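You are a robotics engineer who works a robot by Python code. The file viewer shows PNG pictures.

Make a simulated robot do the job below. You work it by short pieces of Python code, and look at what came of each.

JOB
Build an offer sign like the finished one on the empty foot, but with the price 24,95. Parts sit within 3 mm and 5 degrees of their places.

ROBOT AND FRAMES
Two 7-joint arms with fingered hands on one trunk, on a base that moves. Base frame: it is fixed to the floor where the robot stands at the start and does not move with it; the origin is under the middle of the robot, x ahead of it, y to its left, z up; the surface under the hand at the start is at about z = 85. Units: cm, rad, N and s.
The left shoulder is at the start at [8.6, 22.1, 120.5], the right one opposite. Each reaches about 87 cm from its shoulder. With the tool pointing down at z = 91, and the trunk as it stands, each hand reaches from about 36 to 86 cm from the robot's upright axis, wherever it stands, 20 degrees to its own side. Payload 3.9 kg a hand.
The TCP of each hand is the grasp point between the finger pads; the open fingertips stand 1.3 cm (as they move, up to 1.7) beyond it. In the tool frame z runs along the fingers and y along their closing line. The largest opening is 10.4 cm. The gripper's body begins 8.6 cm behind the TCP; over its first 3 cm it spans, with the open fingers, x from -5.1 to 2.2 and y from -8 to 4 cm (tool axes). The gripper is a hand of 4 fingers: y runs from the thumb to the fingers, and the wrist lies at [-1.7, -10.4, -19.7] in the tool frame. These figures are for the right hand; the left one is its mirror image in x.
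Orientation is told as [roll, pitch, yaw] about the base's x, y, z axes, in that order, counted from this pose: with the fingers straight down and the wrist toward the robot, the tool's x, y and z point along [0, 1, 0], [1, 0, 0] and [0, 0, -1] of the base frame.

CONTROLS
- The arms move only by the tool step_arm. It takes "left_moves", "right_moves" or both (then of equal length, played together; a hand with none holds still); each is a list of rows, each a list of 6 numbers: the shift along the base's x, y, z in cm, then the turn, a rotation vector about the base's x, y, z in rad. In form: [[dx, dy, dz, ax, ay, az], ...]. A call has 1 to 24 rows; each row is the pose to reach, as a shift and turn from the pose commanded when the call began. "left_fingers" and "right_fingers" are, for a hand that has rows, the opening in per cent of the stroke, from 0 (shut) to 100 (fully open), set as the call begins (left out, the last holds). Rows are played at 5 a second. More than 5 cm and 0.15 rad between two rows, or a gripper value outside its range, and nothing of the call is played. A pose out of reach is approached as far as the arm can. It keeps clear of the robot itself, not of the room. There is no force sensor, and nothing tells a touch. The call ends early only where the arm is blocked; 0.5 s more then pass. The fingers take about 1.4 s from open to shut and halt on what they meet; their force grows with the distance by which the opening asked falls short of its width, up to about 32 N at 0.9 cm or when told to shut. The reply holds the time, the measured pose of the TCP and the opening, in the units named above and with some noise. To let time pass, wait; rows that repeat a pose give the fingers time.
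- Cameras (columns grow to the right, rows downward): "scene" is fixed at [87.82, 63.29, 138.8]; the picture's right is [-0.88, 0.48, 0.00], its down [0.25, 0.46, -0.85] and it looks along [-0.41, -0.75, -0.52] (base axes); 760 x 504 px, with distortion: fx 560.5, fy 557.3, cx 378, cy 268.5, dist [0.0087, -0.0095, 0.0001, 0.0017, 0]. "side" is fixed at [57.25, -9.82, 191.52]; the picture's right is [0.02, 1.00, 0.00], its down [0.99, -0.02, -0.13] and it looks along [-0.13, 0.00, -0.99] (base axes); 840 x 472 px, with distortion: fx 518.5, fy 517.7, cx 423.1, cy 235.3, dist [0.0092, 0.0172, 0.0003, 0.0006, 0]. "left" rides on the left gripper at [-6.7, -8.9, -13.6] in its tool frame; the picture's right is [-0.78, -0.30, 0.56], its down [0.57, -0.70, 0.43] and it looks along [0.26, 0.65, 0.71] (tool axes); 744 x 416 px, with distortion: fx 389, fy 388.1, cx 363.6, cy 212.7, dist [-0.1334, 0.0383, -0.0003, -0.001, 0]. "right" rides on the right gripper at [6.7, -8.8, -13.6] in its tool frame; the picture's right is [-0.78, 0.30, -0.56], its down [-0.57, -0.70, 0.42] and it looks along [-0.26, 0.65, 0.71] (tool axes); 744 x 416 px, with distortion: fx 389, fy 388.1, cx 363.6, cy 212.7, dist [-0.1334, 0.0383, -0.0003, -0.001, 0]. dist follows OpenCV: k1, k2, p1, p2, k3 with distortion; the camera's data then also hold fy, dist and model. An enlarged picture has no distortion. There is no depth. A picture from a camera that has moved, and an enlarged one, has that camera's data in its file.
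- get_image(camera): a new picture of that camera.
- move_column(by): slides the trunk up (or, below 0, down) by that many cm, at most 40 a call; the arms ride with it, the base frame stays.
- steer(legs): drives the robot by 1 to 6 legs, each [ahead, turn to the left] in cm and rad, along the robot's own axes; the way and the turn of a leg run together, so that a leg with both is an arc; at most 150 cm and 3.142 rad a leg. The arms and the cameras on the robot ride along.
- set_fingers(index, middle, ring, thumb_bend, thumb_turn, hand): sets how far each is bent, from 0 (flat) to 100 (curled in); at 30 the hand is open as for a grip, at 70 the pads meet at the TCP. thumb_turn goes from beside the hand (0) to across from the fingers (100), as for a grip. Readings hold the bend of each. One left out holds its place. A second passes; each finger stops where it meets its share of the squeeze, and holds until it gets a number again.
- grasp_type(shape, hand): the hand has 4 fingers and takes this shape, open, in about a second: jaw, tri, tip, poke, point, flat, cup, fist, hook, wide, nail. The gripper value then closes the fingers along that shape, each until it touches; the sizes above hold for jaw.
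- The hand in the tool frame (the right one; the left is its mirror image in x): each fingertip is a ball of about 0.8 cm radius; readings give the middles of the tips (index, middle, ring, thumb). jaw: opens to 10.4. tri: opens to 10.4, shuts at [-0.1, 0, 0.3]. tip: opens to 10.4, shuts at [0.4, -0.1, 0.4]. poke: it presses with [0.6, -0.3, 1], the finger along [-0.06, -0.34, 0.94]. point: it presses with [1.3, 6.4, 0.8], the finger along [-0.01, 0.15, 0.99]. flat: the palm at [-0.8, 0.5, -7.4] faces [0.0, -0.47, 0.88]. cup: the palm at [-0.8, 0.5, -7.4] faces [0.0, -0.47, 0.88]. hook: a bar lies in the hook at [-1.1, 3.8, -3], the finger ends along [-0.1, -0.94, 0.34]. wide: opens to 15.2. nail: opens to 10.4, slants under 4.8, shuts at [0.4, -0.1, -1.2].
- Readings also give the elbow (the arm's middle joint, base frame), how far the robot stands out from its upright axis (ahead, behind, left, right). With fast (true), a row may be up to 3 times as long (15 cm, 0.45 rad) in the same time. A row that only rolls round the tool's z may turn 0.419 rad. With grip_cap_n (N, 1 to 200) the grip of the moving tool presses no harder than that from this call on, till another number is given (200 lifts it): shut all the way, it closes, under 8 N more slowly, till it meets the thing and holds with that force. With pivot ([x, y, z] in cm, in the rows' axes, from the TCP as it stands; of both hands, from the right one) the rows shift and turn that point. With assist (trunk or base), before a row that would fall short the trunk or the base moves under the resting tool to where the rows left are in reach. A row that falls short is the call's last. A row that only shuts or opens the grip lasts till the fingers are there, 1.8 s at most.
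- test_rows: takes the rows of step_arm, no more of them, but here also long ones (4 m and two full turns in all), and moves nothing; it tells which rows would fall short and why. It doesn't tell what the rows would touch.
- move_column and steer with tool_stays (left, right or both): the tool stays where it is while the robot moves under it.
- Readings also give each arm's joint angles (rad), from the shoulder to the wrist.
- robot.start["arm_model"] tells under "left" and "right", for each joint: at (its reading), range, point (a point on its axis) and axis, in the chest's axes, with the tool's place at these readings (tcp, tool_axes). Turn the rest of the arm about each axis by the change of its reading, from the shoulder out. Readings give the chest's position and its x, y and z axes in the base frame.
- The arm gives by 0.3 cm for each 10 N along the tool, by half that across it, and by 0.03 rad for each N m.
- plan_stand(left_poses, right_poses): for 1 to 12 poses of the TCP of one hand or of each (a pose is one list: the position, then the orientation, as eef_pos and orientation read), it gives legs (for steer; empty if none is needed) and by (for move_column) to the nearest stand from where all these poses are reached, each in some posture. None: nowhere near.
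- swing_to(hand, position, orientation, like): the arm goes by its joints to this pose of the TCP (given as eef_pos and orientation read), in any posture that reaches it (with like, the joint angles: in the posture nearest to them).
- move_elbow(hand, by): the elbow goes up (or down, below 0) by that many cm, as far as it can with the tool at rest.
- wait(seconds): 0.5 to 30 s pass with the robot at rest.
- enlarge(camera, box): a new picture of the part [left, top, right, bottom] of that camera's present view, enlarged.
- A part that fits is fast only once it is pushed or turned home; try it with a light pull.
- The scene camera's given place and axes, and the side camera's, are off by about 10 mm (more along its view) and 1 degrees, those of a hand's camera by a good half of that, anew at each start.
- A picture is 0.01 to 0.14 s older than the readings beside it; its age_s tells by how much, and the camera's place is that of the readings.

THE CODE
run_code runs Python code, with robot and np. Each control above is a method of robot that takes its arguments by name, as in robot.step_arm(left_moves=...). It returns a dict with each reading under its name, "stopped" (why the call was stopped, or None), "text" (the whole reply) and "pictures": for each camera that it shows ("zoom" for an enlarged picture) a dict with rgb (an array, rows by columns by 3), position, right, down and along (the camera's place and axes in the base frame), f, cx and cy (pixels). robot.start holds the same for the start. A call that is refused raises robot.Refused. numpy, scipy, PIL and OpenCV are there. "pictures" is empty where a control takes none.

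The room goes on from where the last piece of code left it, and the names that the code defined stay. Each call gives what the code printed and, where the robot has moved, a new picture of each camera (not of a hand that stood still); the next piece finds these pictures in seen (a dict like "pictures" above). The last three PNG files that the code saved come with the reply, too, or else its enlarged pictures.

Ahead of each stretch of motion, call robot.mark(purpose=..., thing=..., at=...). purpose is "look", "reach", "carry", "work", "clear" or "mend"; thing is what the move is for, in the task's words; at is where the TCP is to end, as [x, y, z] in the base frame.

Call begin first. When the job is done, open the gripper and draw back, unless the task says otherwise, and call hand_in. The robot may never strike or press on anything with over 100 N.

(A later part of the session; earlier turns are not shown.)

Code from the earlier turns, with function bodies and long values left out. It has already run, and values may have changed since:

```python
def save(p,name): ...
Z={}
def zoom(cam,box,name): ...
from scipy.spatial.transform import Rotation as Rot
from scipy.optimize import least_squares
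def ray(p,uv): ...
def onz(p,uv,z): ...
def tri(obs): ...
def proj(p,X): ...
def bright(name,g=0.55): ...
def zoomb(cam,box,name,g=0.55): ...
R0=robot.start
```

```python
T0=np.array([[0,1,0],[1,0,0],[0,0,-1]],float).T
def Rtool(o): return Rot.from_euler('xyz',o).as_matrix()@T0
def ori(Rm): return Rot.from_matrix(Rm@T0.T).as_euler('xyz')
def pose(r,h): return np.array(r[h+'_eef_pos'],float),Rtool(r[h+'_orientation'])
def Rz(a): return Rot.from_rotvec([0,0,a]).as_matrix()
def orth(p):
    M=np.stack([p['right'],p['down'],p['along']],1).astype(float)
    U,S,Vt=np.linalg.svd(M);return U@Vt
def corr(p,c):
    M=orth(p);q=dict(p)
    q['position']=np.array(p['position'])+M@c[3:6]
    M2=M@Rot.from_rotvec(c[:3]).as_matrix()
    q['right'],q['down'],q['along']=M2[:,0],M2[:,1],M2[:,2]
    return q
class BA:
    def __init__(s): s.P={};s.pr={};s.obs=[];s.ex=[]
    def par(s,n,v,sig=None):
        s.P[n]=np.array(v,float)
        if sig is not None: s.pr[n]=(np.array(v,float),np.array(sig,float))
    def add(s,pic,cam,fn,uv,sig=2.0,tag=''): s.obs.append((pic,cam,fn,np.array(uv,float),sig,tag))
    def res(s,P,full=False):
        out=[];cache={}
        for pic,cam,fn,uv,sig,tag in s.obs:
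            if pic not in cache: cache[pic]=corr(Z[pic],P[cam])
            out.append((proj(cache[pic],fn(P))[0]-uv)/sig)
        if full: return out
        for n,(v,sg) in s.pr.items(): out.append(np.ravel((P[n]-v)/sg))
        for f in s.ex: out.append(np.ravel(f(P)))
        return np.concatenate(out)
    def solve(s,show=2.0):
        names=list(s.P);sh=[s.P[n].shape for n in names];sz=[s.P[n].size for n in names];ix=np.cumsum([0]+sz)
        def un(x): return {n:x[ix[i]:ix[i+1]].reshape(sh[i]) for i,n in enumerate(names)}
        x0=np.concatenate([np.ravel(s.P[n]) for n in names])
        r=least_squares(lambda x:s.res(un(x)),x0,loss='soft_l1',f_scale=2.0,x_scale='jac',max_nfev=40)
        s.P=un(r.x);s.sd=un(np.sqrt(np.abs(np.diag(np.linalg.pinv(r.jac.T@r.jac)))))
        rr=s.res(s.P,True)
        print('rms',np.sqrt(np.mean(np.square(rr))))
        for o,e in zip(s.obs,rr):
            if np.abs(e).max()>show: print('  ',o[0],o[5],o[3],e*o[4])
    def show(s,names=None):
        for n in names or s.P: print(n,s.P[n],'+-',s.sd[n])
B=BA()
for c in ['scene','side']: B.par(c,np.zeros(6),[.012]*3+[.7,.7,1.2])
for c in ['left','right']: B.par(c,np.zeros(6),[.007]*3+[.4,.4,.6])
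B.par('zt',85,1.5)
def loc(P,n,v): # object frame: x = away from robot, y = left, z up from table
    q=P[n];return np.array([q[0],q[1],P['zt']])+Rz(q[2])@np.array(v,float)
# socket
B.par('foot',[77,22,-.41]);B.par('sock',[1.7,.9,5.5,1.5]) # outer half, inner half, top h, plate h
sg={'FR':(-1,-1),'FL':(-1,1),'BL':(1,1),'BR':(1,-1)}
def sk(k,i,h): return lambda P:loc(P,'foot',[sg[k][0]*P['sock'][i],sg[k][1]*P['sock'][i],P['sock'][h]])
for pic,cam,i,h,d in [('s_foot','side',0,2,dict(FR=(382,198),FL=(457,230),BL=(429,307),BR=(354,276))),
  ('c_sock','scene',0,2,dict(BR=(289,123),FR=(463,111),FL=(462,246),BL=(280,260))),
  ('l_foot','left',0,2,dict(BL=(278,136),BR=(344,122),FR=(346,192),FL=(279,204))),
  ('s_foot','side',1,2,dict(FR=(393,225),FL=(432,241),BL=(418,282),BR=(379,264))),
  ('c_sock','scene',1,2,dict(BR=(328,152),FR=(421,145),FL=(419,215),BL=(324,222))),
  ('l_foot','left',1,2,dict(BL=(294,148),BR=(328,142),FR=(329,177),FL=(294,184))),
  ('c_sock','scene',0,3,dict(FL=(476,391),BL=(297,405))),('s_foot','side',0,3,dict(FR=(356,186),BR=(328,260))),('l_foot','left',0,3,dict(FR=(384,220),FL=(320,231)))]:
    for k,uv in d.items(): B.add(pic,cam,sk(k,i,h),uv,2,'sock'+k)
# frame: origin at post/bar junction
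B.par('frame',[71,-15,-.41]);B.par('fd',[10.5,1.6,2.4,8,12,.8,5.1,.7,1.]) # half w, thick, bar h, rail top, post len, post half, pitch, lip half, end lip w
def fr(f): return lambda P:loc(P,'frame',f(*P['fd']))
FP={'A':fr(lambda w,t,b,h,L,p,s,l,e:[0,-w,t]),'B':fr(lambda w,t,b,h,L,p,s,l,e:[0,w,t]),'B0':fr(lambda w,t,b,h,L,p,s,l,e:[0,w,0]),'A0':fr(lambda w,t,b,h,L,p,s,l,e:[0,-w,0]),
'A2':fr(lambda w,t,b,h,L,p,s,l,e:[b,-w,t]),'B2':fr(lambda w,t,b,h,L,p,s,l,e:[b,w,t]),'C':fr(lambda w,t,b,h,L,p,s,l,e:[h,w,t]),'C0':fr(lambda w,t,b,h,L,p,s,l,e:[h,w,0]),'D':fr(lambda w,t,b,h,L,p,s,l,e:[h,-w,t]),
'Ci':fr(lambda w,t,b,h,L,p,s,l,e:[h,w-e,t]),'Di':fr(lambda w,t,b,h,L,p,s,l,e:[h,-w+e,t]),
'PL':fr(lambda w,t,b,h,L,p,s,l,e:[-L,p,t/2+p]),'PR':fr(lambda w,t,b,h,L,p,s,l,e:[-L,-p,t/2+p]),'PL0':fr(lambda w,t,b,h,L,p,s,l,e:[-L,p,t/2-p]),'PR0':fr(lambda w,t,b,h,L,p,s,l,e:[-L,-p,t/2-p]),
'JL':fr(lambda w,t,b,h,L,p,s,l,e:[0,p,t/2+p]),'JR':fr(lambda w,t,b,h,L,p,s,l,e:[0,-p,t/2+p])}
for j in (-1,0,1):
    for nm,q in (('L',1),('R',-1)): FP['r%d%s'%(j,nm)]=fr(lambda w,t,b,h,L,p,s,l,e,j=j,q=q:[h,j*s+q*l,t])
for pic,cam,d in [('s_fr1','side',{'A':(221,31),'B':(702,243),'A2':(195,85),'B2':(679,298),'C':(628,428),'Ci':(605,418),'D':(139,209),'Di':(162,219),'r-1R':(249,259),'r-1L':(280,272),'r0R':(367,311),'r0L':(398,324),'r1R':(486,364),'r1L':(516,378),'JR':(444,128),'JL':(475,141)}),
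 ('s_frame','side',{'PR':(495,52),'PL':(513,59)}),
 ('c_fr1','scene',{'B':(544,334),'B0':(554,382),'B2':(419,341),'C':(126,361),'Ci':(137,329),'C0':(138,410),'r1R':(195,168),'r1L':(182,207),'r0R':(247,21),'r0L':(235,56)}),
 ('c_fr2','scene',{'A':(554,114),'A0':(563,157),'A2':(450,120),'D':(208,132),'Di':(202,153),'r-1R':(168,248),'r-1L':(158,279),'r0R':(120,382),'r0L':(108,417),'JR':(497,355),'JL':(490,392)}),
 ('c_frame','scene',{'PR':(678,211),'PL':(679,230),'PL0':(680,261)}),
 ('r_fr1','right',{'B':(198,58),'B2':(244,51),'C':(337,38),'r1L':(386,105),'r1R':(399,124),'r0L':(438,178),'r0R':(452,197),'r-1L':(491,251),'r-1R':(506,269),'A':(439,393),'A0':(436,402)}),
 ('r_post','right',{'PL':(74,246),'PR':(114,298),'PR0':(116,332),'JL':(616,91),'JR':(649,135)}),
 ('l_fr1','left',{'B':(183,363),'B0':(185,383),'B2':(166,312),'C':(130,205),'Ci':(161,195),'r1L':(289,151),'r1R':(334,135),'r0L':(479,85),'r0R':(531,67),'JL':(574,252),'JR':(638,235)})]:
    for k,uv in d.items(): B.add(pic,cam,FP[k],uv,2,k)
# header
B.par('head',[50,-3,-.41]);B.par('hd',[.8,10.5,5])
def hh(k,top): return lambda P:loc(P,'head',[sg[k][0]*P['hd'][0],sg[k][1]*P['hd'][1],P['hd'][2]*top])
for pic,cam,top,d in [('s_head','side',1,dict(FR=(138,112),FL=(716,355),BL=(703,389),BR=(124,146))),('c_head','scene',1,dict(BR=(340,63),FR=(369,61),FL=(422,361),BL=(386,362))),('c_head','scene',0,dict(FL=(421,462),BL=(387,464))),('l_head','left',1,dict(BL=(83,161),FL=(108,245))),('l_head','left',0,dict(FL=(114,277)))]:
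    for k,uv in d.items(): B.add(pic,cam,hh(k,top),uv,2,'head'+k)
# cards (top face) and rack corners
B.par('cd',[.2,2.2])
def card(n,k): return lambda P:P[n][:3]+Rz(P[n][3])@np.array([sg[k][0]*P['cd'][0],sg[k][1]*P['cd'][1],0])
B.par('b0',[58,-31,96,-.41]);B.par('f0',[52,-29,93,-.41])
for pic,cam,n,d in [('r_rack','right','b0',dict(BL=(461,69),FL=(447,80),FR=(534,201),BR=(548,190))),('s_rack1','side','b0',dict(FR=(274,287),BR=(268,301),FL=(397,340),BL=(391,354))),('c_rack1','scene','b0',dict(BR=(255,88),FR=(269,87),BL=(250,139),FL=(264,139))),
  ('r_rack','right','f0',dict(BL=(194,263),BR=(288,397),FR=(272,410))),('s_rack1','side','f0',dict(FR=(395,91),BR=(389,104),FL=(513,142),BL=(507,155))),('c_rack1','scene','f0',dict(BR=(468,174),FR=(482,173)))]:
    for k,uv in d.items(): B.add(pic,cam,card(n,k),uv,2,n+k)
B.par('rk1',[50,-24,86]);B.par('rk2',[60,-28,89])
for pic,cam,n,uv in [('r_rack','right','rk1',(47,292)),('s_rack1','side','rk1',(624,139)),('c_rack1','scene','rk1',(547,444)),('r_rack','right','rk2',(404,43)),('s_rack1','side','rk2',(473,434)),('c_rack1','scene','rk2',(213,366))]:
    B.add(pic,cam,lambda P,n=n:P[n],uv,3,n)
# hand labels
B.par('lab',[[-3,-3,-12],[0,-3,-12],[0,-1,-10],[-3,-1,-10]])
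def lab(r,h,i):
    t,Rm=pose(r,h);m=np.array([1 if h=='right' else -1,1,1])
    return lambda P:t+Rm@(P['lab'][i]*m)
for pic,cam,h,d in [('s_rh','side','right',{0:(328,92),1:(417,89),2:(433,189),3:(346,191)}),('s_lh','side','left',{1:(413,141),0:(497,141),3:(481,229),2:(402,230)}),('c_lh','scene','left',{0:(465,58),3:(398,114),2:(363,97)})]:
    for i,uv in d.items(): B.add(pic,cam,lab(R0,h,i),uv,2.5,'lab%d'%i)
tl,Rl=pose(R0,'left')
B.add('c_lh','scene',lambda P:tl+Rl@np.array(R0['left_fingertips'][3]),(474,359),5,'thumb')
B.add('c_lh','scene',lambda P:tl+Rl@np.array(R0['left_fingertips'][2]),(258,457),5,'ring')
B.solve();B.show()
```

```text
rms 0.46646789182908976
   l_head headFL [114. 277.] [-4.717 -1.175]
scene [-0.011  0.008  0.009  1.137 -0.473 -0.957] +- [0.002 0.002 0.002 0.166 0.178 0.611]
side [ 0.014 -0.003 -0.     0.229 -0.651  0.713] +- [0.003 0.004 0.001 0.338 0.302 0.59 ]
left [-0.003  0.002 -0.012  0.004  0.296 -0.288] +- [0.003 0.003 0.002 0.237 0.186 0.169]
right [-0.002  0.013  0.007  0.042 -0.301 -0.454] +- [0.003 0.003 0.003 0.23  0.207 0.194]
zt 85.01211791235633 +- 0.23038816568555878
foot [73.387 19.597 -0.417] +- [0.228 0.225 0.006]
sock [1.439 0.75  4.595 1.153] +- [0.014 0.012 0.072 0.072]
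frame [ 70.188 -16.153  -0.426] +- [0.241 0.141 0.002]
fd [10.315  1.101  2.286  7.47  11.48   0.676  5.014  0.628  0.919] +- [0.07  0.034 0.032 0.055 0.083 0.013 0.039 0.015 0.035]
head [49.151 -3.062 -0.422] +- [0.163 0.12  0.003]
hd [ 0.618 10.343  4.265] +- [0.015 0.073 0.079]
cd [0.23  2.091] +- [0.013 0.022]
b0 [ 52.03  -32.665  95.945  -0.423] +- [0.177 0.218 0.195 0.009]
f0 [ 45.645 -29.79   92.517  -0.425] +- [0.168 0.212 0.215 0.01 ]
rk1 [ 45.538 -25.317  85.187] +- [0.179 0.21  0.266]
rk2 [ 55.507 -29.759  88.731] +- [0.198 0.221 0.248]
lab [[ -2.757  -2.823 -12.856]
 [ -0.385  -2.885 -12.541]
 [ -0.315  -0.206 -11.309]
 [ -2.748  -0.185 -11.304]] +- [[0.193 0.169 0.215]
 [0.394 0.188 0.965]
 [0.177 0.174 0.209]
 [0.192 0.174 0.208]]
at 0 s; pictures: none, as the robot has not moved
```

```python
AM=robot.start['arm_model']
def fk(h,q,jac=False):
    m=AM[h];Rm=np.eye(3);t=np.zeros(3);pts=[];axs=[]
    for i in range(7):
        a=np.array(m['axis'][i]);a=a/np.linalg.norm(a);p=np.array(m['point'][i])
        pts.append(Rm@p+t);axs.append(Rm@a)
        th=q[i]-m['at'][i];K=np.array([[0,-a[2],a[1]],[a[2],0,-a[0]],[-a[1],a[0],0]])
        Ri=np.eye(3)+np.sin(th)*K+(1-np.cos(th))*K@K
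        t=t+Rm@(p-Ri@p);Rm=Rm@Ri
    X=Rm@np.array(m['tcp'])+t;RT=Rm@np.array(m['tool_axes']).T
    if jac:
        J=np.array([np.r_[np.cross(a,X-p),a*20] for a,p in zip(axs,pts)]).T
        return X,RT,J,pts
    return X,RT
rng=np.random.default_rng(0)
def ik(h,X,RT,q0=None,it=80):
    lim=np.array(AM[h]['range']);mid=lim.mean(1);hw=(lim[:,1]-lim[:,0])/2
    q=np.array(q0 if q0 is not None else AM[h]['at'],float)
    for k in range(it):
        x,r,J,pts=fk(h,q,True)
        e=np.r_[X-x,20*Rot.from_matrix(RT@r.T).as_rotvec()]
        Jp=J.T@np.linalg.inv(J@J.T+np.eye(6)*1.0)
        s=(q-mid)/hw
        dq=Jp@e+(np.eye(7)-np.linalg.pinv(J)@J)@(-0.3*s**5)*(k<it-8)
        dq*=min(1,0.3/max(1e-9,np.abs(dq).max()))
        q=np.clip(q+dq,lim[:,0],lim[:,1])
    return q,np.linalg.norm(e),np.min(np.minimum(q-lim[:,0],lim[:,1]-q)),pts
TH=-0.424
RT_=Rz(TH);nn,uu,zz=RT_[:,0],RT_[:,1],RT_[:,2]
def W(n,u,z): return RT_@np.array([n,u,z],float)
def Tb(X): return np.asarray(X)@RT_
def axes(y,z):
    y=np.array(y,float);z=np.array(z,float);return np.stack([np.cross(y,z),y,z],1)
Rdown=axes(nn,-zz)
def reach(h,stand,X,RT,q0=None):
    n,u,hd,zc=stand;Rc=Rz(TH+hd);c=W(n,u,zc)
    q,e,m,pts=ik(h,Rc.T@(X-c),Rc.T@RT,q0,40)
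    return q,e,m,Tb(Rc@pts[3]+c)
tasks={'right':[('card f3',W(53.8,-23.4,91.5),Rdown),('card b3',W(60.8,-23.4,95),Rdown),('slot1',W(58.8,55.5,112),Rdown),('slot1 low',W(58.8,55.5,106),Rdown),('head',W(46,17.4,88),Rdown),('post',W(68,14,86.7),axes(-uu,-zz)),('sock',W(58.4,48,95),axes(-uu,nn))],
'left':[('card f3',W(53.8,-23.4,91.5),Rdown),('card b3',W(60.8,-23.4,95),Rdown),('slot1',W(58.8,55.5,112),Rdown),('slot1 low',W(58.8,55.5,106),Rdown),('head',W(46,17.4,88),Rdown),('post',W(68,14,86.7),axes(uu,-zz)),('sock',W(58.4,48,95),axes(uu,nn))]}
print([t[0] for t in tasks['left']])
for stand in [(0,0,.424,120),(8,4,.424,120),(10,15,.3,120),(10,25,0,120),(10,35,0,120),(10,15,0,120),(10,5,0,120),(10,25,.2,120)]:
    for h in ['right','left']:
        print(stand,h,[('%.2f'%m if e<0.3 else 'X%.0f'%e) for nm,X,RT in tasks[h] for q,e,m,el in [reach(h,stand,X,RT)]])
for uv in [(275,158),(724,343),(500,250)]: print(Tb(onz(corr(R0['pictures']['side'],B.P['side']),uv,85)))
for uv in [(450,218),(387,180),(511,180)]: print((onz(corr(R0['pictures']['side'],B.P['side']),uv,25)))
```

```text
['card f3', 'card b3', 'slot1', 'slot1 low', 'head', 'post', 'sock']
(0, 0, 0.424, 120) right ['0.07', '0.22', 'X61', 'X62', 'X22', 'X38', 'X63']
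(0, 0, 0.424, 120) left ['X14', 'X96', '0.71', '0.78', '0.44', 'X7', 'X10']
(8, 4, 0.424, 120) right ['X1', '0.04', 'X54', 'X55', 'X19', 'X29', 'X57']
(8, 4, 0.424, 120) left ['X13', 'X23', '0.72', '0.78', '0.22', 'X7', 'X6']
(10, 15, 0.3, 120) right ['0.06', '0.16', 'X45', 'X46', 'X17', 'X23', 'X25']
(10, 15, 0.3, 120) left ['X21', 'X46', '0.45', '0.42', '0.27', 'X3', 'X4']
(10, 25, 0, 120) right ['0.35', '0.48', 'X44', 'X46', '0.03', 'X29', 'X24']
(10, 25, 0, 120) left ['X46', 'X26', '0.14', '0.10', '0.11', 'X7', 'X5']
(10, 35, 0, 120) right ['0.49', '0.64', 'X33', 'X34', 'X8', 'X22', 'X7']
(10, 35, 0, 120) left ['X40', 'X40', '0.03', '0.01', '0.22', 'X13', 'X4']
(10, 15, 0, 120) right ['0.16', '0.29', 'X55', 'X57', 'X23', 'X37', 'X60']
(10, 15, 0, 120) left ['X13', 'X117', '0.31', '0.27', '0.16', 'X3', 'X6']
(10, 5, 0, 120) right ['0.01', '0.17', 'X66', 'X68', 'X34', 'X44', 'X69']
(10, 5, 0, 120) left ['0.28', '0.29', '0.56', '0.51', 'X1', 'X5', 'X5']
(10, 25, 0.2, 120) right ['0.18', '0.28', 'X37', 'X38', 'X4', 'X20', 'X15']
(10, 25, 0.2, 120) left ['X67', 'X32', '0.23', '0.21', '0.23', 'X18', 'X4']
[ 38.367 -27.082  85.   ]
[37.982 71.626 85.   ]
[38.023 23.889 85.   ]
[26.825 -0.729 25.   ]
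[ 13.649 -21.035  25.   ]
[14.617 19.65  25.   ]
at 0 s; pictures: none, as the robot has not moved
```

```python
import time
def ik(h,X,RT,q0=None,it=60,marg=0.0):
    lim=np.array(AM[h]['range']);mid=lim.mean(1);hw=(lim[:,1]-lim[:,0])/2
    q=np.array(q0 if q0 is not None else AM[h]['at'],float)
    for k in range(it):
        x,r,J,pts=fk(h,q,True)
        e=np.r_[X-x,20*Rot.from_matrix(RT@r.T).as_rotvec()]
        dl=np.maximum(q-lim[:,0],1e-3);dh=np.maximum(lim[:,1]-q,1e-3)
        g=-1/dl**2+1/dh**2;H=2/dl**3+2/dh**3
        mu=max(3.0*0.85**k,0.02)
        dq=np.linalg.solve(J.T@J+np.diag(mu*H+0.3+0.3*np.linalg.norm(e)),J.T@e-mu*g)
        dq*=min(1,0.4/max(1e-9,np.abs(dq).max()))
        dq=np.clip(dq,-0.7*dl,0.7*dh)
        q=q+dq
    return q,np.linalg.norm(e),np.min(np.minimum(q-lim[:,0],lim[:,1]-q)),pts
seeds=[AM['left']['at'],AM['right']['at'],[1.2,.5,-.5,1.3,0,-.5,0],[1.2,.5,-.8,1.3,2,1,-1],[1.2,.5,-.8,1.3,-2,1,2]]
def reach(h,stand,X,RT,sd=None):
    n,u,hd,zc=stand;Rc=Rz(TH+hd);c=W(n,u,zc);out=[]
    for q0 in sd or seeds:
        q,e,m,pts=ik(h,Rc.T@(X-c),Rc.T@RT,q0,40)
        out.append((q,e,m,Tb(Rc@pts[3]+c)))
    return max(out,key=lambda o:o[2] if o[1]<.3 else -o[1])
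t0=time.time()
for stand in [(0,0,.424,120),(10,25,0,120),(10,25,0,132),(10,35,0,132),(10,5,0,132),(10,25,.3,132)]:
    for h in ['right','left']:
        print(stand,h,[('%.2f'%m if e<0.3 else 'X%.0f'%e) for nm,X,RT in tasks[h] for q,e,m,el in [reach(h,stand,X,RT)]])
print(time.time()-t0)
print(robot.plan_stand(right_poses=[list(X)+list(ori(RT)) for nm,X,RT in tasks['right'][:5]])['text'])
print(robot.plan_stand(left_poses=[list(X)+list(ori(RT)) for nm,X,RT in tasks['left'][:5]])['text'])
```

```text
(0, 0, 0.424, 120) right ['0.13', '0.27', 'X9', 'X9', '0.37', 'X1', 'X13']
(0, 0, 0.424, 120) left ['X6', 'X8', '0.81', '0.89', '0.43', 'X5', '0.53']
(10, 25, 0, 120) right ['0.42', '0.53', '0.38', '0.34', '0.13', '0.45', 'X4']
(10, 25, 0, 120) left ['X11', 'X11', '0.17', '0.13', '0.32', 'X1', '0.20']
(10, 25, 0, 132) right ['0.68', '0.67', '0.29', '0.22', '0.35', '0.52', 'X8']
(10, 25, 0, 132) left ['X14', 'X16', '0.14', '0.21', '0.54', 'X4', '0.58']
(10, 35, 0, 132) right ['0.82', '0.97', '0.63', '0.60', '0.24', '0.59', 'X1']
(10, 35, 0, 132) left ['X23', 'X23', '0.11', '0.19', '0.40', 'X9', '0.57']
(10, 5, 0, 132) right ['0.28', '0.38', 'X12', 'X12', '0.48', 'X3', 'X21']
(10, 5, 0, 132) left ['0.14', '0.15', '0.51', '0.53', '0.29', '0.50', '0.60']
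(10, 25, 0.3, 132) right ['0.55', '0.60', '0.58', '0.58', '0.23', '0.55', 'X3']
(10, 25, 0.3, 132) left ['X21', 'X20', '0.30', '0.35', '0.47', 'X9', '0.67']
6.519356727600098
legs: [[0.0, 0.785], [21.21, 0.0], [0.0, -0.524]]
by: 10.0
legs: [[0.0, -0.785], [21.21, 0.0], [0.0, 0.785]]
by: 10.0
at 0 s; pictures: scene, side
```

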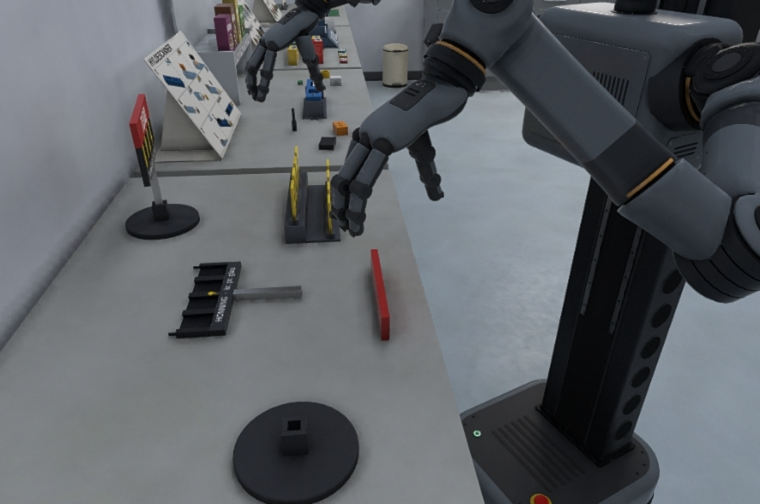

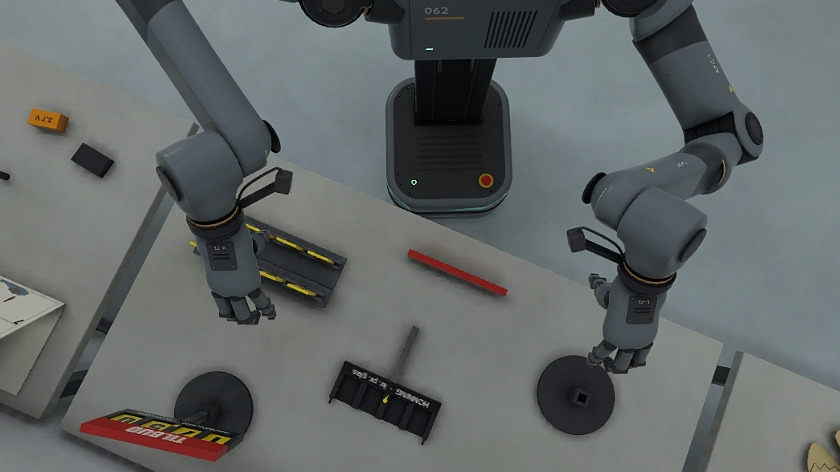

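```python
B.par('fin',[73,-50,-.42]);B.par('finz',[12.6,20,24.3])
def fn_(k,lev):
    def f(P):
        z={'bot':P['finz'][0],'bar':P['finz'][0]+P['fd'][2],'hb':P['finz'][1],'ht':P['finz'][2]}[lev]
        return loc(P,'fin',[sg[k][0]*P['hd'][0],sg[k][1]*P['hd'][1],z])
    return f
for pic,cam,l in [('c_fin1','scene',[('BR','ht',(326,28)),('FR','ht',(355,27)),('FL','ht',(319,166)),('BL','ht',(283,168)),('FL','hb',(342,282)),('BL','hb',(309,284)),('FL','bot',(383,462)),('BL','bot',(353,465)),('FL','bar',(372,410))]),
 ('s_fin1','side',[('FL','ht',(465,360)),('BL','ht',(451,417)),('FL','hb',(540,310)),('BL','hb',(528,362)),('FL','bot',(650,236)),('BL','bot',(639,280)),('FL','bar',(619,257))]),
 ('s_fin2','side',[('FR','ht',(149,204)),('BR','ht',(130,263)),('FR','hb',(284,162)),('FR','bar',(421,118)),('FR','bot',(472,100))])]:
    for k,lev,uv in l: B.add(pic,cam,fn_(k,lev),uv,2.5,'fin'+k+lev)
B.solve();B.show(['zt','fin','finz','fd','hd','sock','foot','frame'])
tk=[('card f3',W(53.8,-23.4,91.5),Rdown),('card f0',W(53.8,-8.4,91.5),Rdown),('slot1',W(58.8,55.5,112),Rdown),('slot4 low',W(58.8,40.5,106),Rdown),('head',W(46,17.4,88),Rdown),('post',W(68,14,86.7),axes(uu,-zz)),('sock',W(58.4,48,95),axes(uu,nn))]
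for stand in [(n,u,hd,zc) for n,u,hd in [(4,0,0),(8,0,0),(8,0,-.15),(8,0,.15),(8,-4,0),(11,-2,0)] for zc in (120,128,134)]:
    o=[reach('left',stand,X,RT) for nm,X,RT in tk]
    print(stand,[('%.2f'%m if e<0.3 else 'X%.0f'%e) for q,e,m,el in o])
for (nm,X,RT) in tk:
    q,e,m,el=reach('left',(8,0,0,128),X,RT);print(nm,q,el)
```

```text
rms 0.4847467398867397
   l_head headFL [114. 277.] [-4.677 -1.658]
zt 85.00322616675328 +- 0.2138129755539552
fin [ 74.863 -51.169  -0.238] +- [0.291 0.275 0.002]
finz [12.688 20.137 24.63 ] +- [0.121 0.154 0.175]
fd [10.319  1.089  2.28   7.471 11.48   0.676  5.016  0.628  0.919] +- [0.069 0.034 0.03  0.053 0.081 0.013 0.039 0.015 0.035]
hd [ 0.602 10.336  4.303] +- [0.011 0.072 0.073]
sock [1.44  0.751 4.587 1.143] +- [0.014 0.012 0.068 0.068]
foot [73.389 19.659 -0.416] +- [0.226 0.213 0.006]
frame [ 70.191 -16.092  -0.426] +- [0.238 0.087 0.002]
(4, 0, 0, 120) ['0.47', '0.52', '0.77', '0.45', '0.13', '0.45', '0.47']
(4, 0, 0, 128) ['0.37', '0.55', '0.84', '0.46', '0.25', '0.50', '0.68']
(4, 0, 0, 134) ['0.28', '0.61', '0.85', '0.50', '0.40', '0.47', '0.88']
(8, 0, 0, 120) ['0.47', '0.41', '0.69', '0.33', 'X0', '0.46', '0.37']
(8, 0, 0, 128) ['0.38', '0.49', '0.72', '0.33', '0.18', '0.51', '0.58']
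(8, 0, 0, 134) ['0.30', '0.53', '0.72', '0.43', '0.33', '0.56', '0.78']
(8, 0, -0.15, 120) ['0.56', '0.29', '0.56', '0.27', 'X2', '0.46', '0.32']
(8, 0, -0.15, 128) ['0.53', '0.43', '0.66', '0.27', '0.11', '0.52', '0.53']
(8, 0, -0.15, 134) ['0.49', '0.51', '0.68', '0.36', '0.27', '0.57', '0.65']
(8, 0, 0.15, 120) ['0.29', '0.53', '0.81', '0.39', '0.12', '0.44', '0.44']
(8, 0, 0.15, 128) ['0.19', '0.54', '0.77', '0.40', '0.25', '0.49', '0.64']
(8, 0, 0.15, 134) ['0.11', '0.59', '0.78', '0.45', '0.39', '0.42', '0.85']
(8, -4, 0, 120) ['0.58', '0.32', '0.69', '0.42', 'X1', '0.48', '0.45']
(8, -4, 0, 128) ['0.52', '0.46', '0.80', '0.42', '0.15', '0.54', '0.65']
(8, -4, 0, 134) ['0.44', '0.56', '0.86', '0.46', '0.31', '0.59', '0.82']
(11, -2, 0, 120) ['0.53', '0.28', '0.64', '0.28', 'X2', '0.47', '0.34']
(11, -2, 0, 128) ['0.44', '0.42', '0.70', '0.29', '0.11', '0.52', '0.55']
(11, -2, 0, 134) ['0.38', '0.52', '0.70', '0.33', '0.27', '0.57', '0.73']
card f3 [ 1.346 -0.023 -1.669  1.434  0.664 -1.418  1.949] [ 42.75   12.227 120.094]
card f0 [ 1.047  0.461 -1.566  1.933  0.371 -1.521  1.825] [ 41.9    27.928 115.641]
slot1 [-0.174  1.339  0.415  1.795  1.346 -1.211  0.084] [ 14.949  50.8   122.303]
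slot4 low [-0.205  1.323  0.152  2.179  1.023 -1.102  0.558] [ 14.46   50.53  121.112]
head [-0.463  0.378 -0.542  2.335 -0.244 -1.191  0.567] [  3.419  30.923 102.587]
post [ 1.429  0.407 -1.858  0.878 -1.73   1.498 -0.744] [ 45.665  23.486 125.052]
sock [-0.416  0.623 -0.026  1.933  2.034  0.76   0.166] [  5.79   38.734 105.726]
at 0 s; pictures: none, as the robot has not moved
```

```python
rs=[robot.get_image(camera='left') for i in range(8)]
print(rs[0]['text'])
for k in ['left_eef_pos','left_orientation','robot x, y, heading','left_joint angles','chest position','left_finger_gap']:
    if k in rs[0]:
        a=np.array([r[k] for r in rs]);print(k,a.mean(0),a.std(0))
print(np.array([r['pictures']['left']['position'] for r in rs]))
def row(p0,R0_,p,Rm): return list(map(float,np.r_[p-p0,Rot.from_matrix(Rm@R0_.T).as_rotvec()]))
def emul(stand,X,RT):
    n,u,hd,zc=stand;Rc=Rz(TH+hd);c=W(n,u,zc)
    return Rc.T@(X-c)+np.array([0,0,119.9]),Rc.T@RT
p0,Rl0=pose(R0,'left')
Rp=axes(uu,-zz);Rs=axes(uu,nn)
def rotu(a): return Rot.from_rotvec(uu*a).as_matrix()
for stand in [(0,0,0,120),(0,0,0,128),(4,0,0,120),(4,0,0,128),(8,0,0,128),(4,0,0,134)]:
    wp=[(W(68,14,98),Rp),(W(68,14,86.7),Rp),(W(68,14,95),Rp),(W(63,31,101),rotu(-.78)@Rp),(W(58.4,48,101),Rs),(W(58.4,48,95),Rs),(W(48,46,97),Rs)]
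    r=robot.test_rows(left_moves=[row(p0,Rl0,*emul(stand,X,RT)) for X,RT in wp])
    print(stand,r['text'][:600])
```

```text
taken
[[ 49.73   9.24 126.95]
 [ 49.73   9.24 126.95]
 [ 49.73   9.24 126.95]
 [ 49.73   9.24 126.95]
 [ 49.73   9.24 126.95]
 [ 49.73   9.24 126.95]
 [ 49.73   9.24 126.95]
 [ 49.73   9.24 126.95]]
(0, 0, 0, 120) left hand would fall short: row 6, 7 (row 6: the arm would meet the robot's body; short by 1.0 cm and 0.0 rad; another posture of the arm reaches the last pose; with assist the robot looks for a place from which the rows are in reach)
left fingertips at the last pose, as now bent (base frame): [[48.3, 51.9, 98.0], [48.4, 52.0, 95.7], [48.0, 52.0, 93.3], [48.1, 40.0, 96.8]]
(0, 0, 0, 128) left hand would fall short: row 5, 6, 7 (row 5: joint 7 at its end (1 is at the shoulder); short by 1.4 cm and 0.07 rad; another posture of the arm reaches the last pose; with assist the robot looks for a place from which the rows are in reach)
left fingertips at the last pose, as now bent (base frame): [[48.3, 51.9, 90.0], [48.4, 52.0, 87.7], [48.0, 52.0, 85.3], [48.1, 40.0, 88.8]]
(4, 0, 0, 120) left hand would fall short: row 6, 7 (row 6: the arm would meet the robot's body; short by 0.8 cm and 0.0 rad; another posture of the arm reaches the last pose; with assist the robot looks for a place from which the rows are in reach)
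left fingertips at the last pose, as now bent (base frame): [[44.3, 51.9, 98.0], [44.4, 52.0, 95.7], [44.0, 52.0, 93.3], [44.1, 40.0, 96.8]]
(4, 0, 0, 128) left hand would fall short: row 5, 6, 7 (row 5: the arm would meet the robot's body; short by 1.4 cm and 0.07 rad; another posture of the arm reaches the last pose; with assist the robot looks for a place from which the rows are in reach)
left fingertips at the last pose, as now bent (base frame): [[44.3, 51.9, 90.0], [44.4, 52.0, 87.7], [44.0, 52.0, 85.3], [44.1, 40.0, 88.8]]
(8, 0, 0, 128) left hand would fall short: row 5, 6, 7 (row 5: the arm would meet the robot's body; short by 1.8 cm and 0.087 rad; another posture of the arm reaches the last pose; with assist the robot looks for a place from which the rows are in reach)
left fingertips at the last pose, as now bent (base frame): [[40.3, 51.9, 90.0], [40.4, 52.0, 87.7], [40.0, 52.0, 85.3], [40.1, 40.0, 88.8]]
(4, 0, 0, 134) left hand would fall short: row 5, 6, 7 (row 5: joint 7 at its end (1 is at the shoulder); short by 4.4 cm and 0.227 rad; another posture of the arm reaches the last pose; with assist the robot looks for a place from which the rows are in reach)
left fingertips at the last pose, as now bent (base frame): [[44.3, 51.9, 84.0], [44.4, 52.0, 81.7], [44.0, 52.0, 79.3], [44.1, 40.0, 82.8]]
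at 0 s; pictures: scene, side
```

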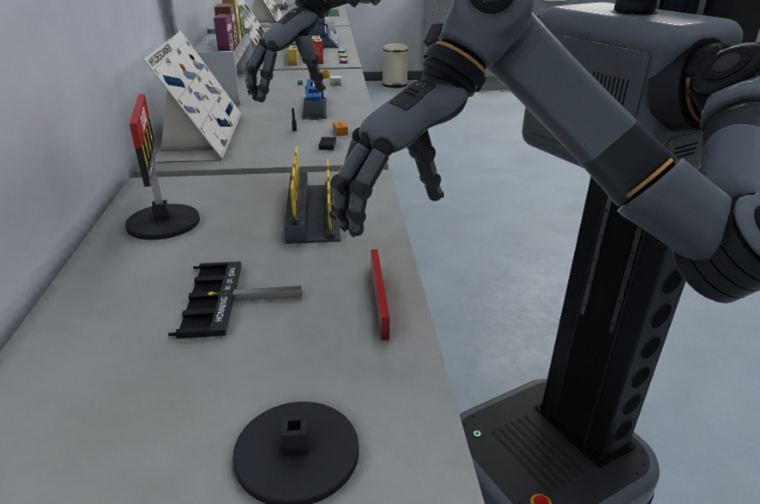

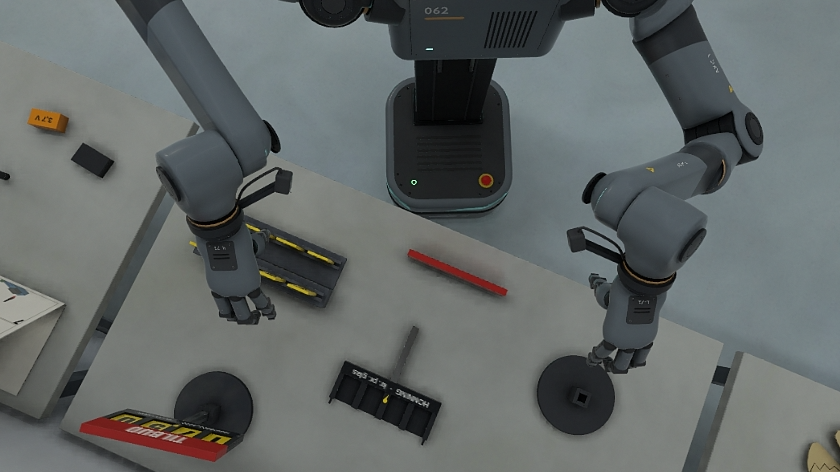

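```python
def frame_wp(): return [(W(68,14,98),Rp),(W(68,14,86.7),Rp),(W(68,14,95),Rp),(W(63,31,101),rotu(-.78)@Rp),(W(58.4,48,101),Rs),(W(58.4,48,94.5),Rs),(W(48,46,97),Rs)]
for stand in [(n,0,hd,zc) for n in (0,4) for hd in (0,.12,.24) for zc in (110,115,120,124)]:
    r=robot.test_rows(left_moves=[row(p0,Rl0,*emul(stand,X,RT)) for X,RT in frame_wp()])
    print(stand,r['text'].split('\n')[0][:135])
print(r.keys())
```

```text
(0, 0, 0, 110) every row is in reach
(0, 0, 0, 115) every row is in reach
(0, 0, 0, 120) left hand would fall short: row 6, 7 (row 6: joint 7 at its end (1 is at the shoulder); short by 1.5 cm and 0.0 rad; another posture of
(0, 0, 0, 124) left hand would fall short: row 6, 7 (row 6: joint 7 at its end (1 is at the shoulder); short by 5.6 cm and 0.0 rad; another posture of
(0, 0, 0.12, 110) every row is in reach
(0, 0, 0.12, 115) every row is in reach
(0, 0, 0.12, 120) left hand would fall short: row 2, 6, 7 (row 2: the arm is stretched; short by 1.0 cm and 0.0 rad; another posture of the arm reaches t
(0, 0, 0.12, 124) left hand would fall short: row 2, 3, 6, 7 (row 2: the arm is stretched; short by 4.8 cm and 0.0 rad; another posture of the arm reache
(0, 0, 0.24, 110) left hand would fall short: row 1, 2, 3 (row 1: the arm is stretched; short by 1.0 cm and 0.052 rad; another posture of the arm reaches
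(0, 0, 0.24, 115) left hand would fall short: row 1, 2, 3 (row 1: the arm is stretched; short by 1.0 cm and 0.052 rad; another posture of the arm reaches
(0, 0, 0.24, 120) left hand would fall short: row 1, 2, 3, 6, 7 (row 1: the arm is stretched; short by 1.2 cm and 0.07 rad; another posture of the arm re
(0, 0, 0.24, 124) left hand would fall short: row 1, 2, 3, 6, 7 (row 1: the arm is stretched; short by 1.6 cm and 0.07 rad; another posture of the arm re
(4, 0, 0, 110) every row is in reach
(4, 0, 0, 115) every row is in reach
(4, 0, 0, 120) left hand would fall short: row 6, 7 (row 6: the arm would meet the robot's body; short by 1.3 cm and 0.0 rad; another posture of the a
(4, 0, 0, 124) left hand would fall short: row 6, 7 (row 6: the arm would meet the robot's body; short by 5.4 cm and 0.0 rad; another posture of the a
(4, 0, 0.12, 110) every row is in reach
(4, 0, 0.12, 115) every row is in reach
(4, 0, 0.12, 120) left hand would fall short: row 6, 7 (row 6: joint 7 at its end (1 is at the shoulder); short by 1.7 cm and 0.0 rad; another posture of
(4, 0, 0.12, 124) left hand would fall short: row 6, 7 (row 6: joint 7 at its end (1 is at the shoulder); short by 5.6 cm and 0.0 rad; another posture of
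(4, 0, 0.24, 110) every row is in reach
(4, 0, 0.24, 115) every row is in reach
(4, 0, 0.24, 120) left hand would fall short: row 6, 7 (row 6: joint 7 at its end (1 is at the shoulder); short by 2.0 cm and 0.0 rad; another posture of
(4, 0, 0.24, 124) left hand would fall short: row 2, 6, 7 (row 2: the arm is stretched; short by 1.1 cm and 0.0 rad; another posture of the arm reaches t
dict_keys(['stopped', 'text', 'left hand would fall short', 'left fingertips at the last pose, as now bent (base frame)', 'pictures'])
at 0 s; pictures: scene, side
```

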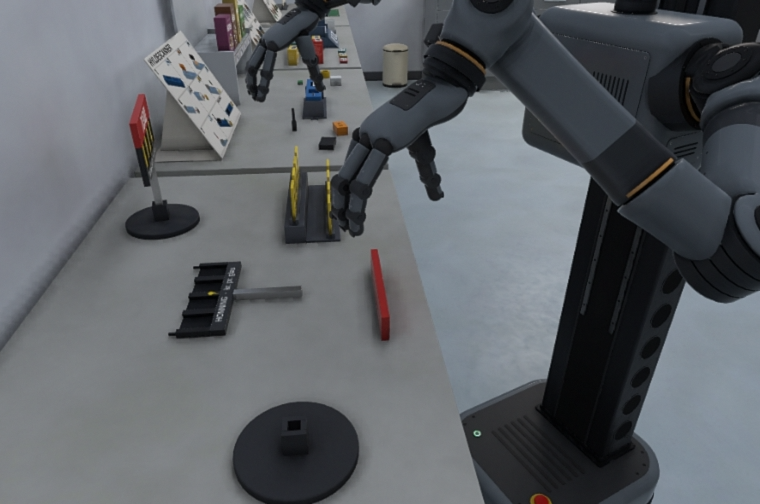

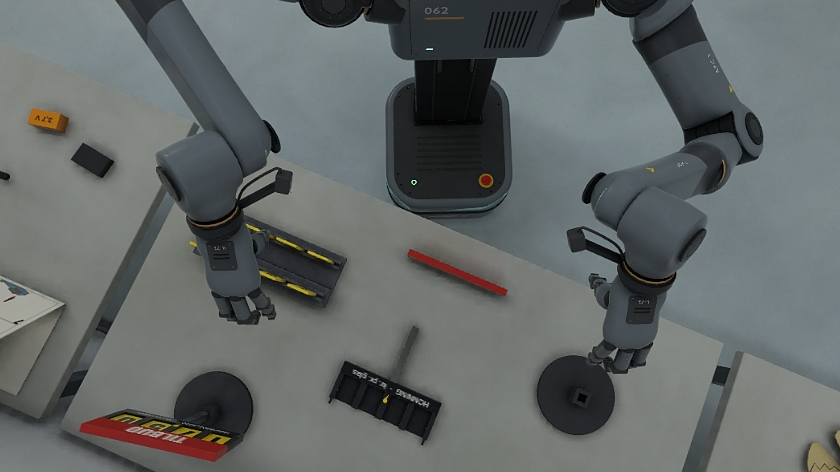

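```python
def tst(stand,wp):
    r=robot.test_rows(left_moves=[row(p0,Rl0,*emul(stand,X,RT)) for X,RT in wp]);return r['text'].split('\n')[0][:120]
for stand in [(n,0,0,zc) for n in (0,3,6) for zc in (112,120,126)]:
    print(stand)
    print('  cards',tst(stand,[(W(53.8,-8.4,104),Rdown),(W(53.8,-8.4,91),Rdown),(W(53.8,-23.4,91),Rdown),(W(60.8,-23.4,94),Rdown),(W(60.8,-23.4,106),Rdown),(W(58.8,40,114),Rdown),(W(58.8,55.5,114),Rdown),(W(58.8,55.5,105),Rdown),(W(58.8,40.5,105),Rdown)]))
    print('  head',tst(stand,[(W(58.8,40,114),Rdown),(W(46,17.4,100),Rdown),(W(46,17.4,88),Rdown),(W(46,17.4,100),Rdown),(W(58.8,48,114),Rdown),(W(58.8,48,107),Rdown)]))
for stand in [(0,0,0,112),(3,0,0,112),(6,0,0,112)]:
    for nm,X,RT,sd in [('post',W(68,14,86.7),Rp,[1.4,.4,-1.8,.9,1.4,-1.5,2.4]),('sock',W(58.4,48,95),Rs,[0,.5,-.3,1.9,-.8,-.7,2.8])]:
        print(stand,nm,reach('left',stand,X,RT,[sd]))
```

```text
(0, 0, 0, 112)
  cards every row is in reach
  head left hand would fall short: row 2, 4 (row 2: joint 4, 6 at its end (1 is at the shoulder); short by 1.3 cm and 0.0 rad; 
(0, 0, 0, 120)
  cards every row is in reach
  head every row is in reach
(0, 0, 0, 126)
  cards every row is in reach
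  head every row is in reach
(3, 0, 0, 112)
  cards every row is in reach
  head left hand would fall short: row 2, 3, 4, 5 (row 2: joint 1, 4 at its end (1 is at the shoulder); short by 4.9 cm and 0.0
(3, 0, 0, 120)
  cards every row is in reach
  head left hand would fall short: row 5, 6 (row 5: the arm would meet the robot's body; short by 33.0 cm and 0.0 rad; another 
(3, 0, 0, 126)
  cards every row is in reach
  head every row is in reach
(6, 0, 0, 112)
  cards every row is in reach
  head left hand would fall short: row 2, 3, 4, 5 (row 2: joint 4 at its end (1 is at the shoulder); short by 10.5 cm and 0.0 r
(6, 0, 0, 120)
  cards every row is in reach
  head left hand would fall short: row 2, 3, 4, 5, 6 (row 2: joint 4, 6 at its end (1 is at the shoulder); short by 12.4 cm and
(6, 0, 0, 126)
  cards every row is in reach
  head left hand would fall short: row 2, 4, 5, 6 (row 2: the arm would meet the robot's body; short by 4.2 cm and 0.0 rad; ano
(0, 0, 0, 112) post (array([ 1.713,  0.42 , -1.929,  1.055,  1.65 , -1.619,  2.466]), np.float64(0.008389838313221525), np.float64(0.38821732713942647), array([ 37.915,  21.371, 117.417]))
(0, 0, 0, 112) sock (array([-0.026,  0.016,  0.321,  1.837, -0.913, -0.405,  2.467]), np.float64(0.014829490311616277), np.float64(0.4177065712449803), array([ 9.033, 23.735, 83.044]))
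(3, 0, 0, 112) post (array([ 1.777,  0.511, -1.967,  1.279,  1.688, -1.592,  2.58 ]), np.float64(0.009141386636913867), np.float64(0.4149534769214973), array([ 40.47 ,  23.388, 119.943]))
(3, 0, 0, 112) sock (array([-0.123,  0.013,  0.303,  1.929, -0.88 , -0.405,  2.461]), np.float64(0.01388447216239419), np.float64(0.41426429891585786), array([ 9.105, 23.602, 82.983]))
(6, 0, 0, 112) post (array([ 1.838,  0.575, -2.006,  1.459,  1.721, -1.562,  2.674]), np.float64(0.01362047535098388), np.float64(0.3280044541088105), array([ 42.844,  24.692, 122.103]))
(6, 0, 0, 112) sock (array([-0.221,  0.004,  0.292,  2.015, -0.855, -0.395,  2.46 ]), np.float64(0.013509339698103418), np.float64(0.4053144860145435), array([ 9.195, 23.245, 83.188]))
at 0 s; pictures: scene, side
```

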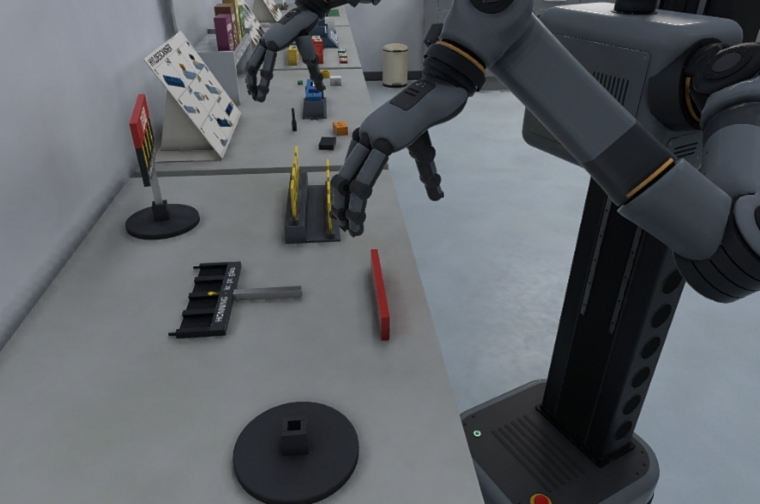

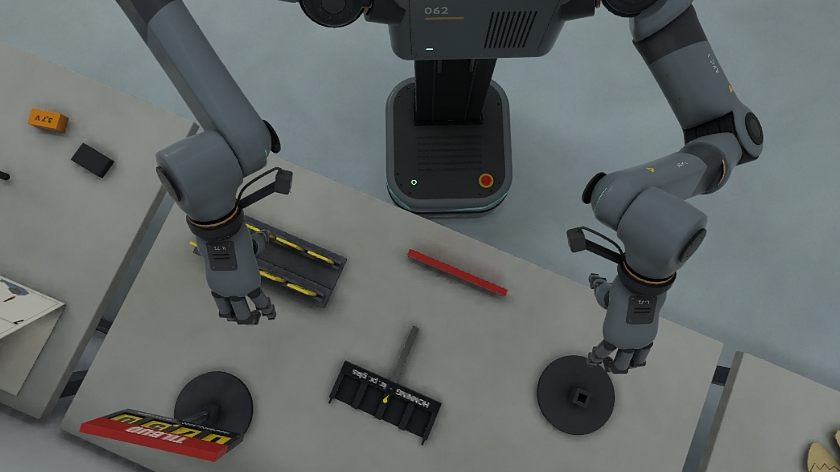

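```python
LOG=[R0]
def brief(r):
    LOG.append(r)
    s='t=%s stopped=%s'%(r.get('time_s'),r.get('stopped'))
    for h in ['left','right']:
        p,Rm=pose(r,h)
        s+='\n %s table-frame %s ori %s gap %s'%(h,Tb(p),Rot.from_matrix(RT_.T@Rm@T0.T).as_rotvec(),r[h+'_finger_gap'])
    s+='\n q %s elbow %s chest %s base %s'%(r['left_joint angles'],Tb(r['left_elbow']),r['chest position'],r['robot x, y, heading'])
    print(s)
robot.mark(purpose='reach',thing='sign frame',at=[float(v) for v in W(68,14,86.8)])
r=robot.steer(legs=[[0,-0.424]]);brief(r)
r=robot.move_column(by=-7);brief(r)
print(r['text'])
```

```text
t=2.1 stopped=None
 left table-frame [ 58.579  15.722 113.14 ] ori [ 0.     0.    -0.002] gap 10.37
 right table-frame [ 50.512 -33.638 113.78 ] ori [ 0.002 -0.002 -0.003] gap 10.34
 q [0.895, 0.805, -0.431, 2.061, 0.806, -1.841, 0.899] elbow [ 30.476  38.508 110.72 ] chest [-0.04, -0.13, 119.83] base [-0.13, 0.03, -0.428]
t=3.5 stopped=None
 left table-frame [ 58.627  15.59  106.22 ] ori [ 0.001  0.001 -0.005] gap 10.37
 right table-frame [ 50.485 -33.628 106.87 ] ori [-0.    -0.002 -0.003] gap 10.34
 q [0.894, 0.805, -0.431, 2.059, 0.805, -1.84, 0.899] elbow [ 30.758  38.734 103.89 ] chest [-0.07, -0.02, 112.87] base [-0.13, 0.03, -0.428]
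time_s: 3.5
left_eef_pos: [59.85, -9.91, 106.22]
left_orientation: [0.001, 0.001, -0.429]
left_finger_gap: 10.37
left_shape: jaw
left_bend: [30.0, 30.0, 30.0, 30.0, 98.0]
left_fingertips: [[-1.19, 5.9, 0.26], [1.09, 5.97, 0.45], [3.52, 5.93, 0.02], [0.04, -5.96, 0.13]]
left_joint angles: [0.894, 0.805, -0.431, 2.059, 0.805, -1.84, 0.899]
left_elbow: [43.97, 22.65, 103.89]
right_eef_pos: [32.18, -51.42, 106.87]
right_orientation: [0.0, -0.002, -0.427]
right_finger_gap: 10.34
right_shape: jaw
right_bend: [30.0, 30.0, 30.0, 30.0, 98.0]
right_fingertips: [[1.26, 5.9, 0.27], [-1.13, 5.96, 0.34], [-3.51, 5.97, -0.01], [0.03, -6.05, 0.08]]
right_joint angles: [0.471, 2.182, -0.305, 2.285, 1.716, -0.843, 0.763]
right_elbow: [-13.03, -44.97, 129.2]
trunk travel left (down, up): [-58.0, 36.0]
robot x, y, heading: [-0.13, 0.03, -0.428]
stands out: [66.2, 24.4, 46.3, 54.4]
chest position: [-0.07, -0.02, 112.87]
chest axes: [[0.9099, -0.4148, 0.0002], [0.4148, 0.9099, 0.0], [-0.0002, 0.0001, 1.0]]
at 3 s; pictures: scene, right, left, side
```

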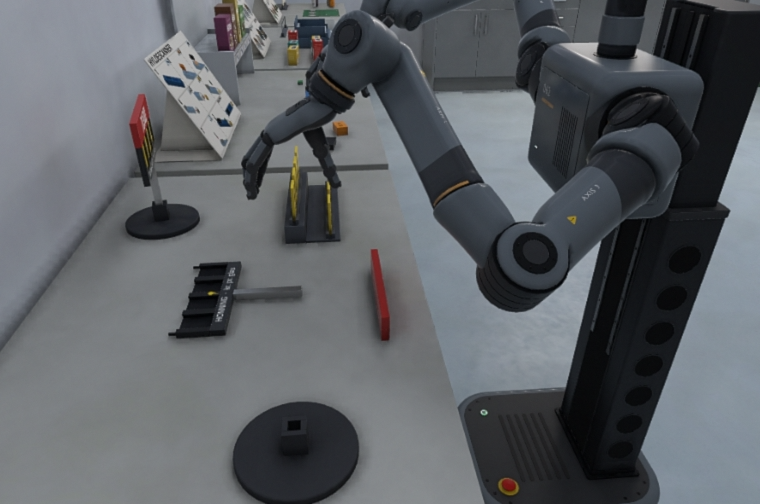

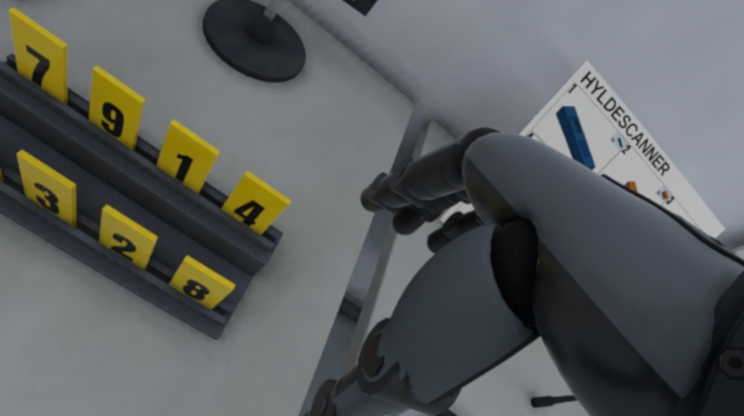

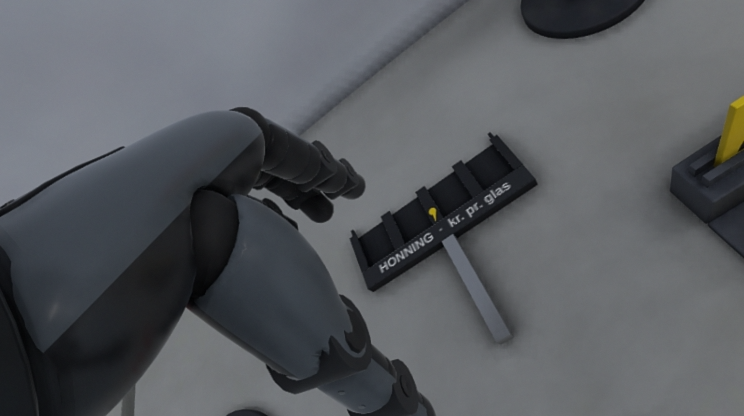

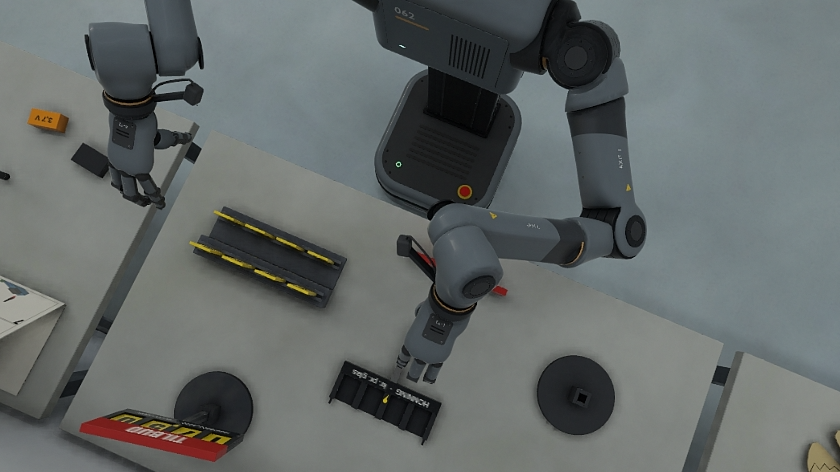

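```python
R1=r
zoomb('right',[0,0,300,190],'r_rack2',0.75)
zoomb('right',[0,140,300,345],'r_rack3',0.75)
zoomb('side',[180,195,360,315],'s_rack2',0.7)
```

```text
at 3 s; pictures: r_rack2_b.png, r_rack3_b.png, s_rack2_b.png
```

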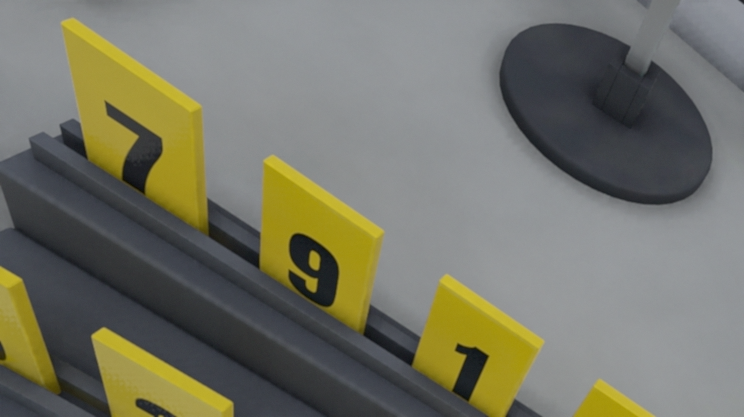

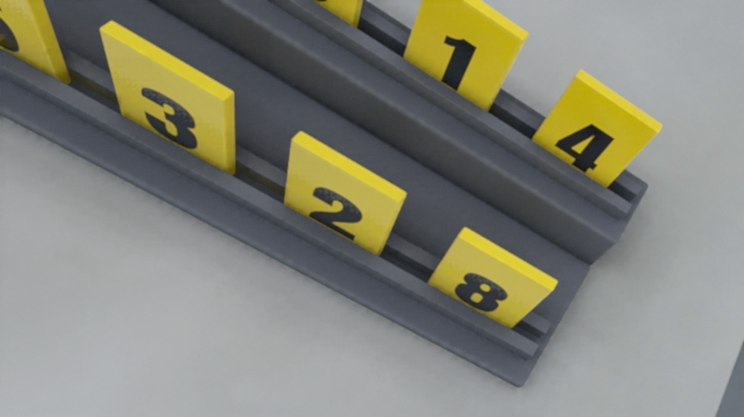

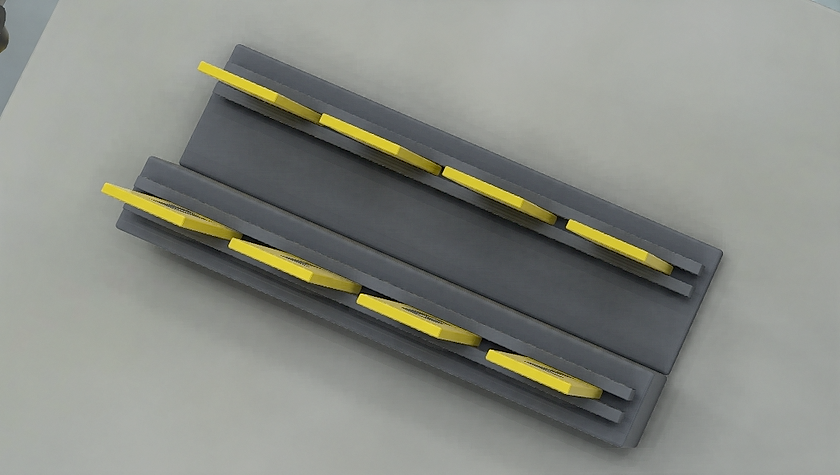

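```python
zoomb('left',[335,125,555,295],'l_fr2',0.55)
zoomb('left',[420,220,540,355],'l_post2',0.7)
zoomb('side',[380,290,490,390],'s_lh2',0.7)
```

```text
at 3 s; pictures: l_fr2_b.png, l_post2_b.png, s_lh2_b.png
```

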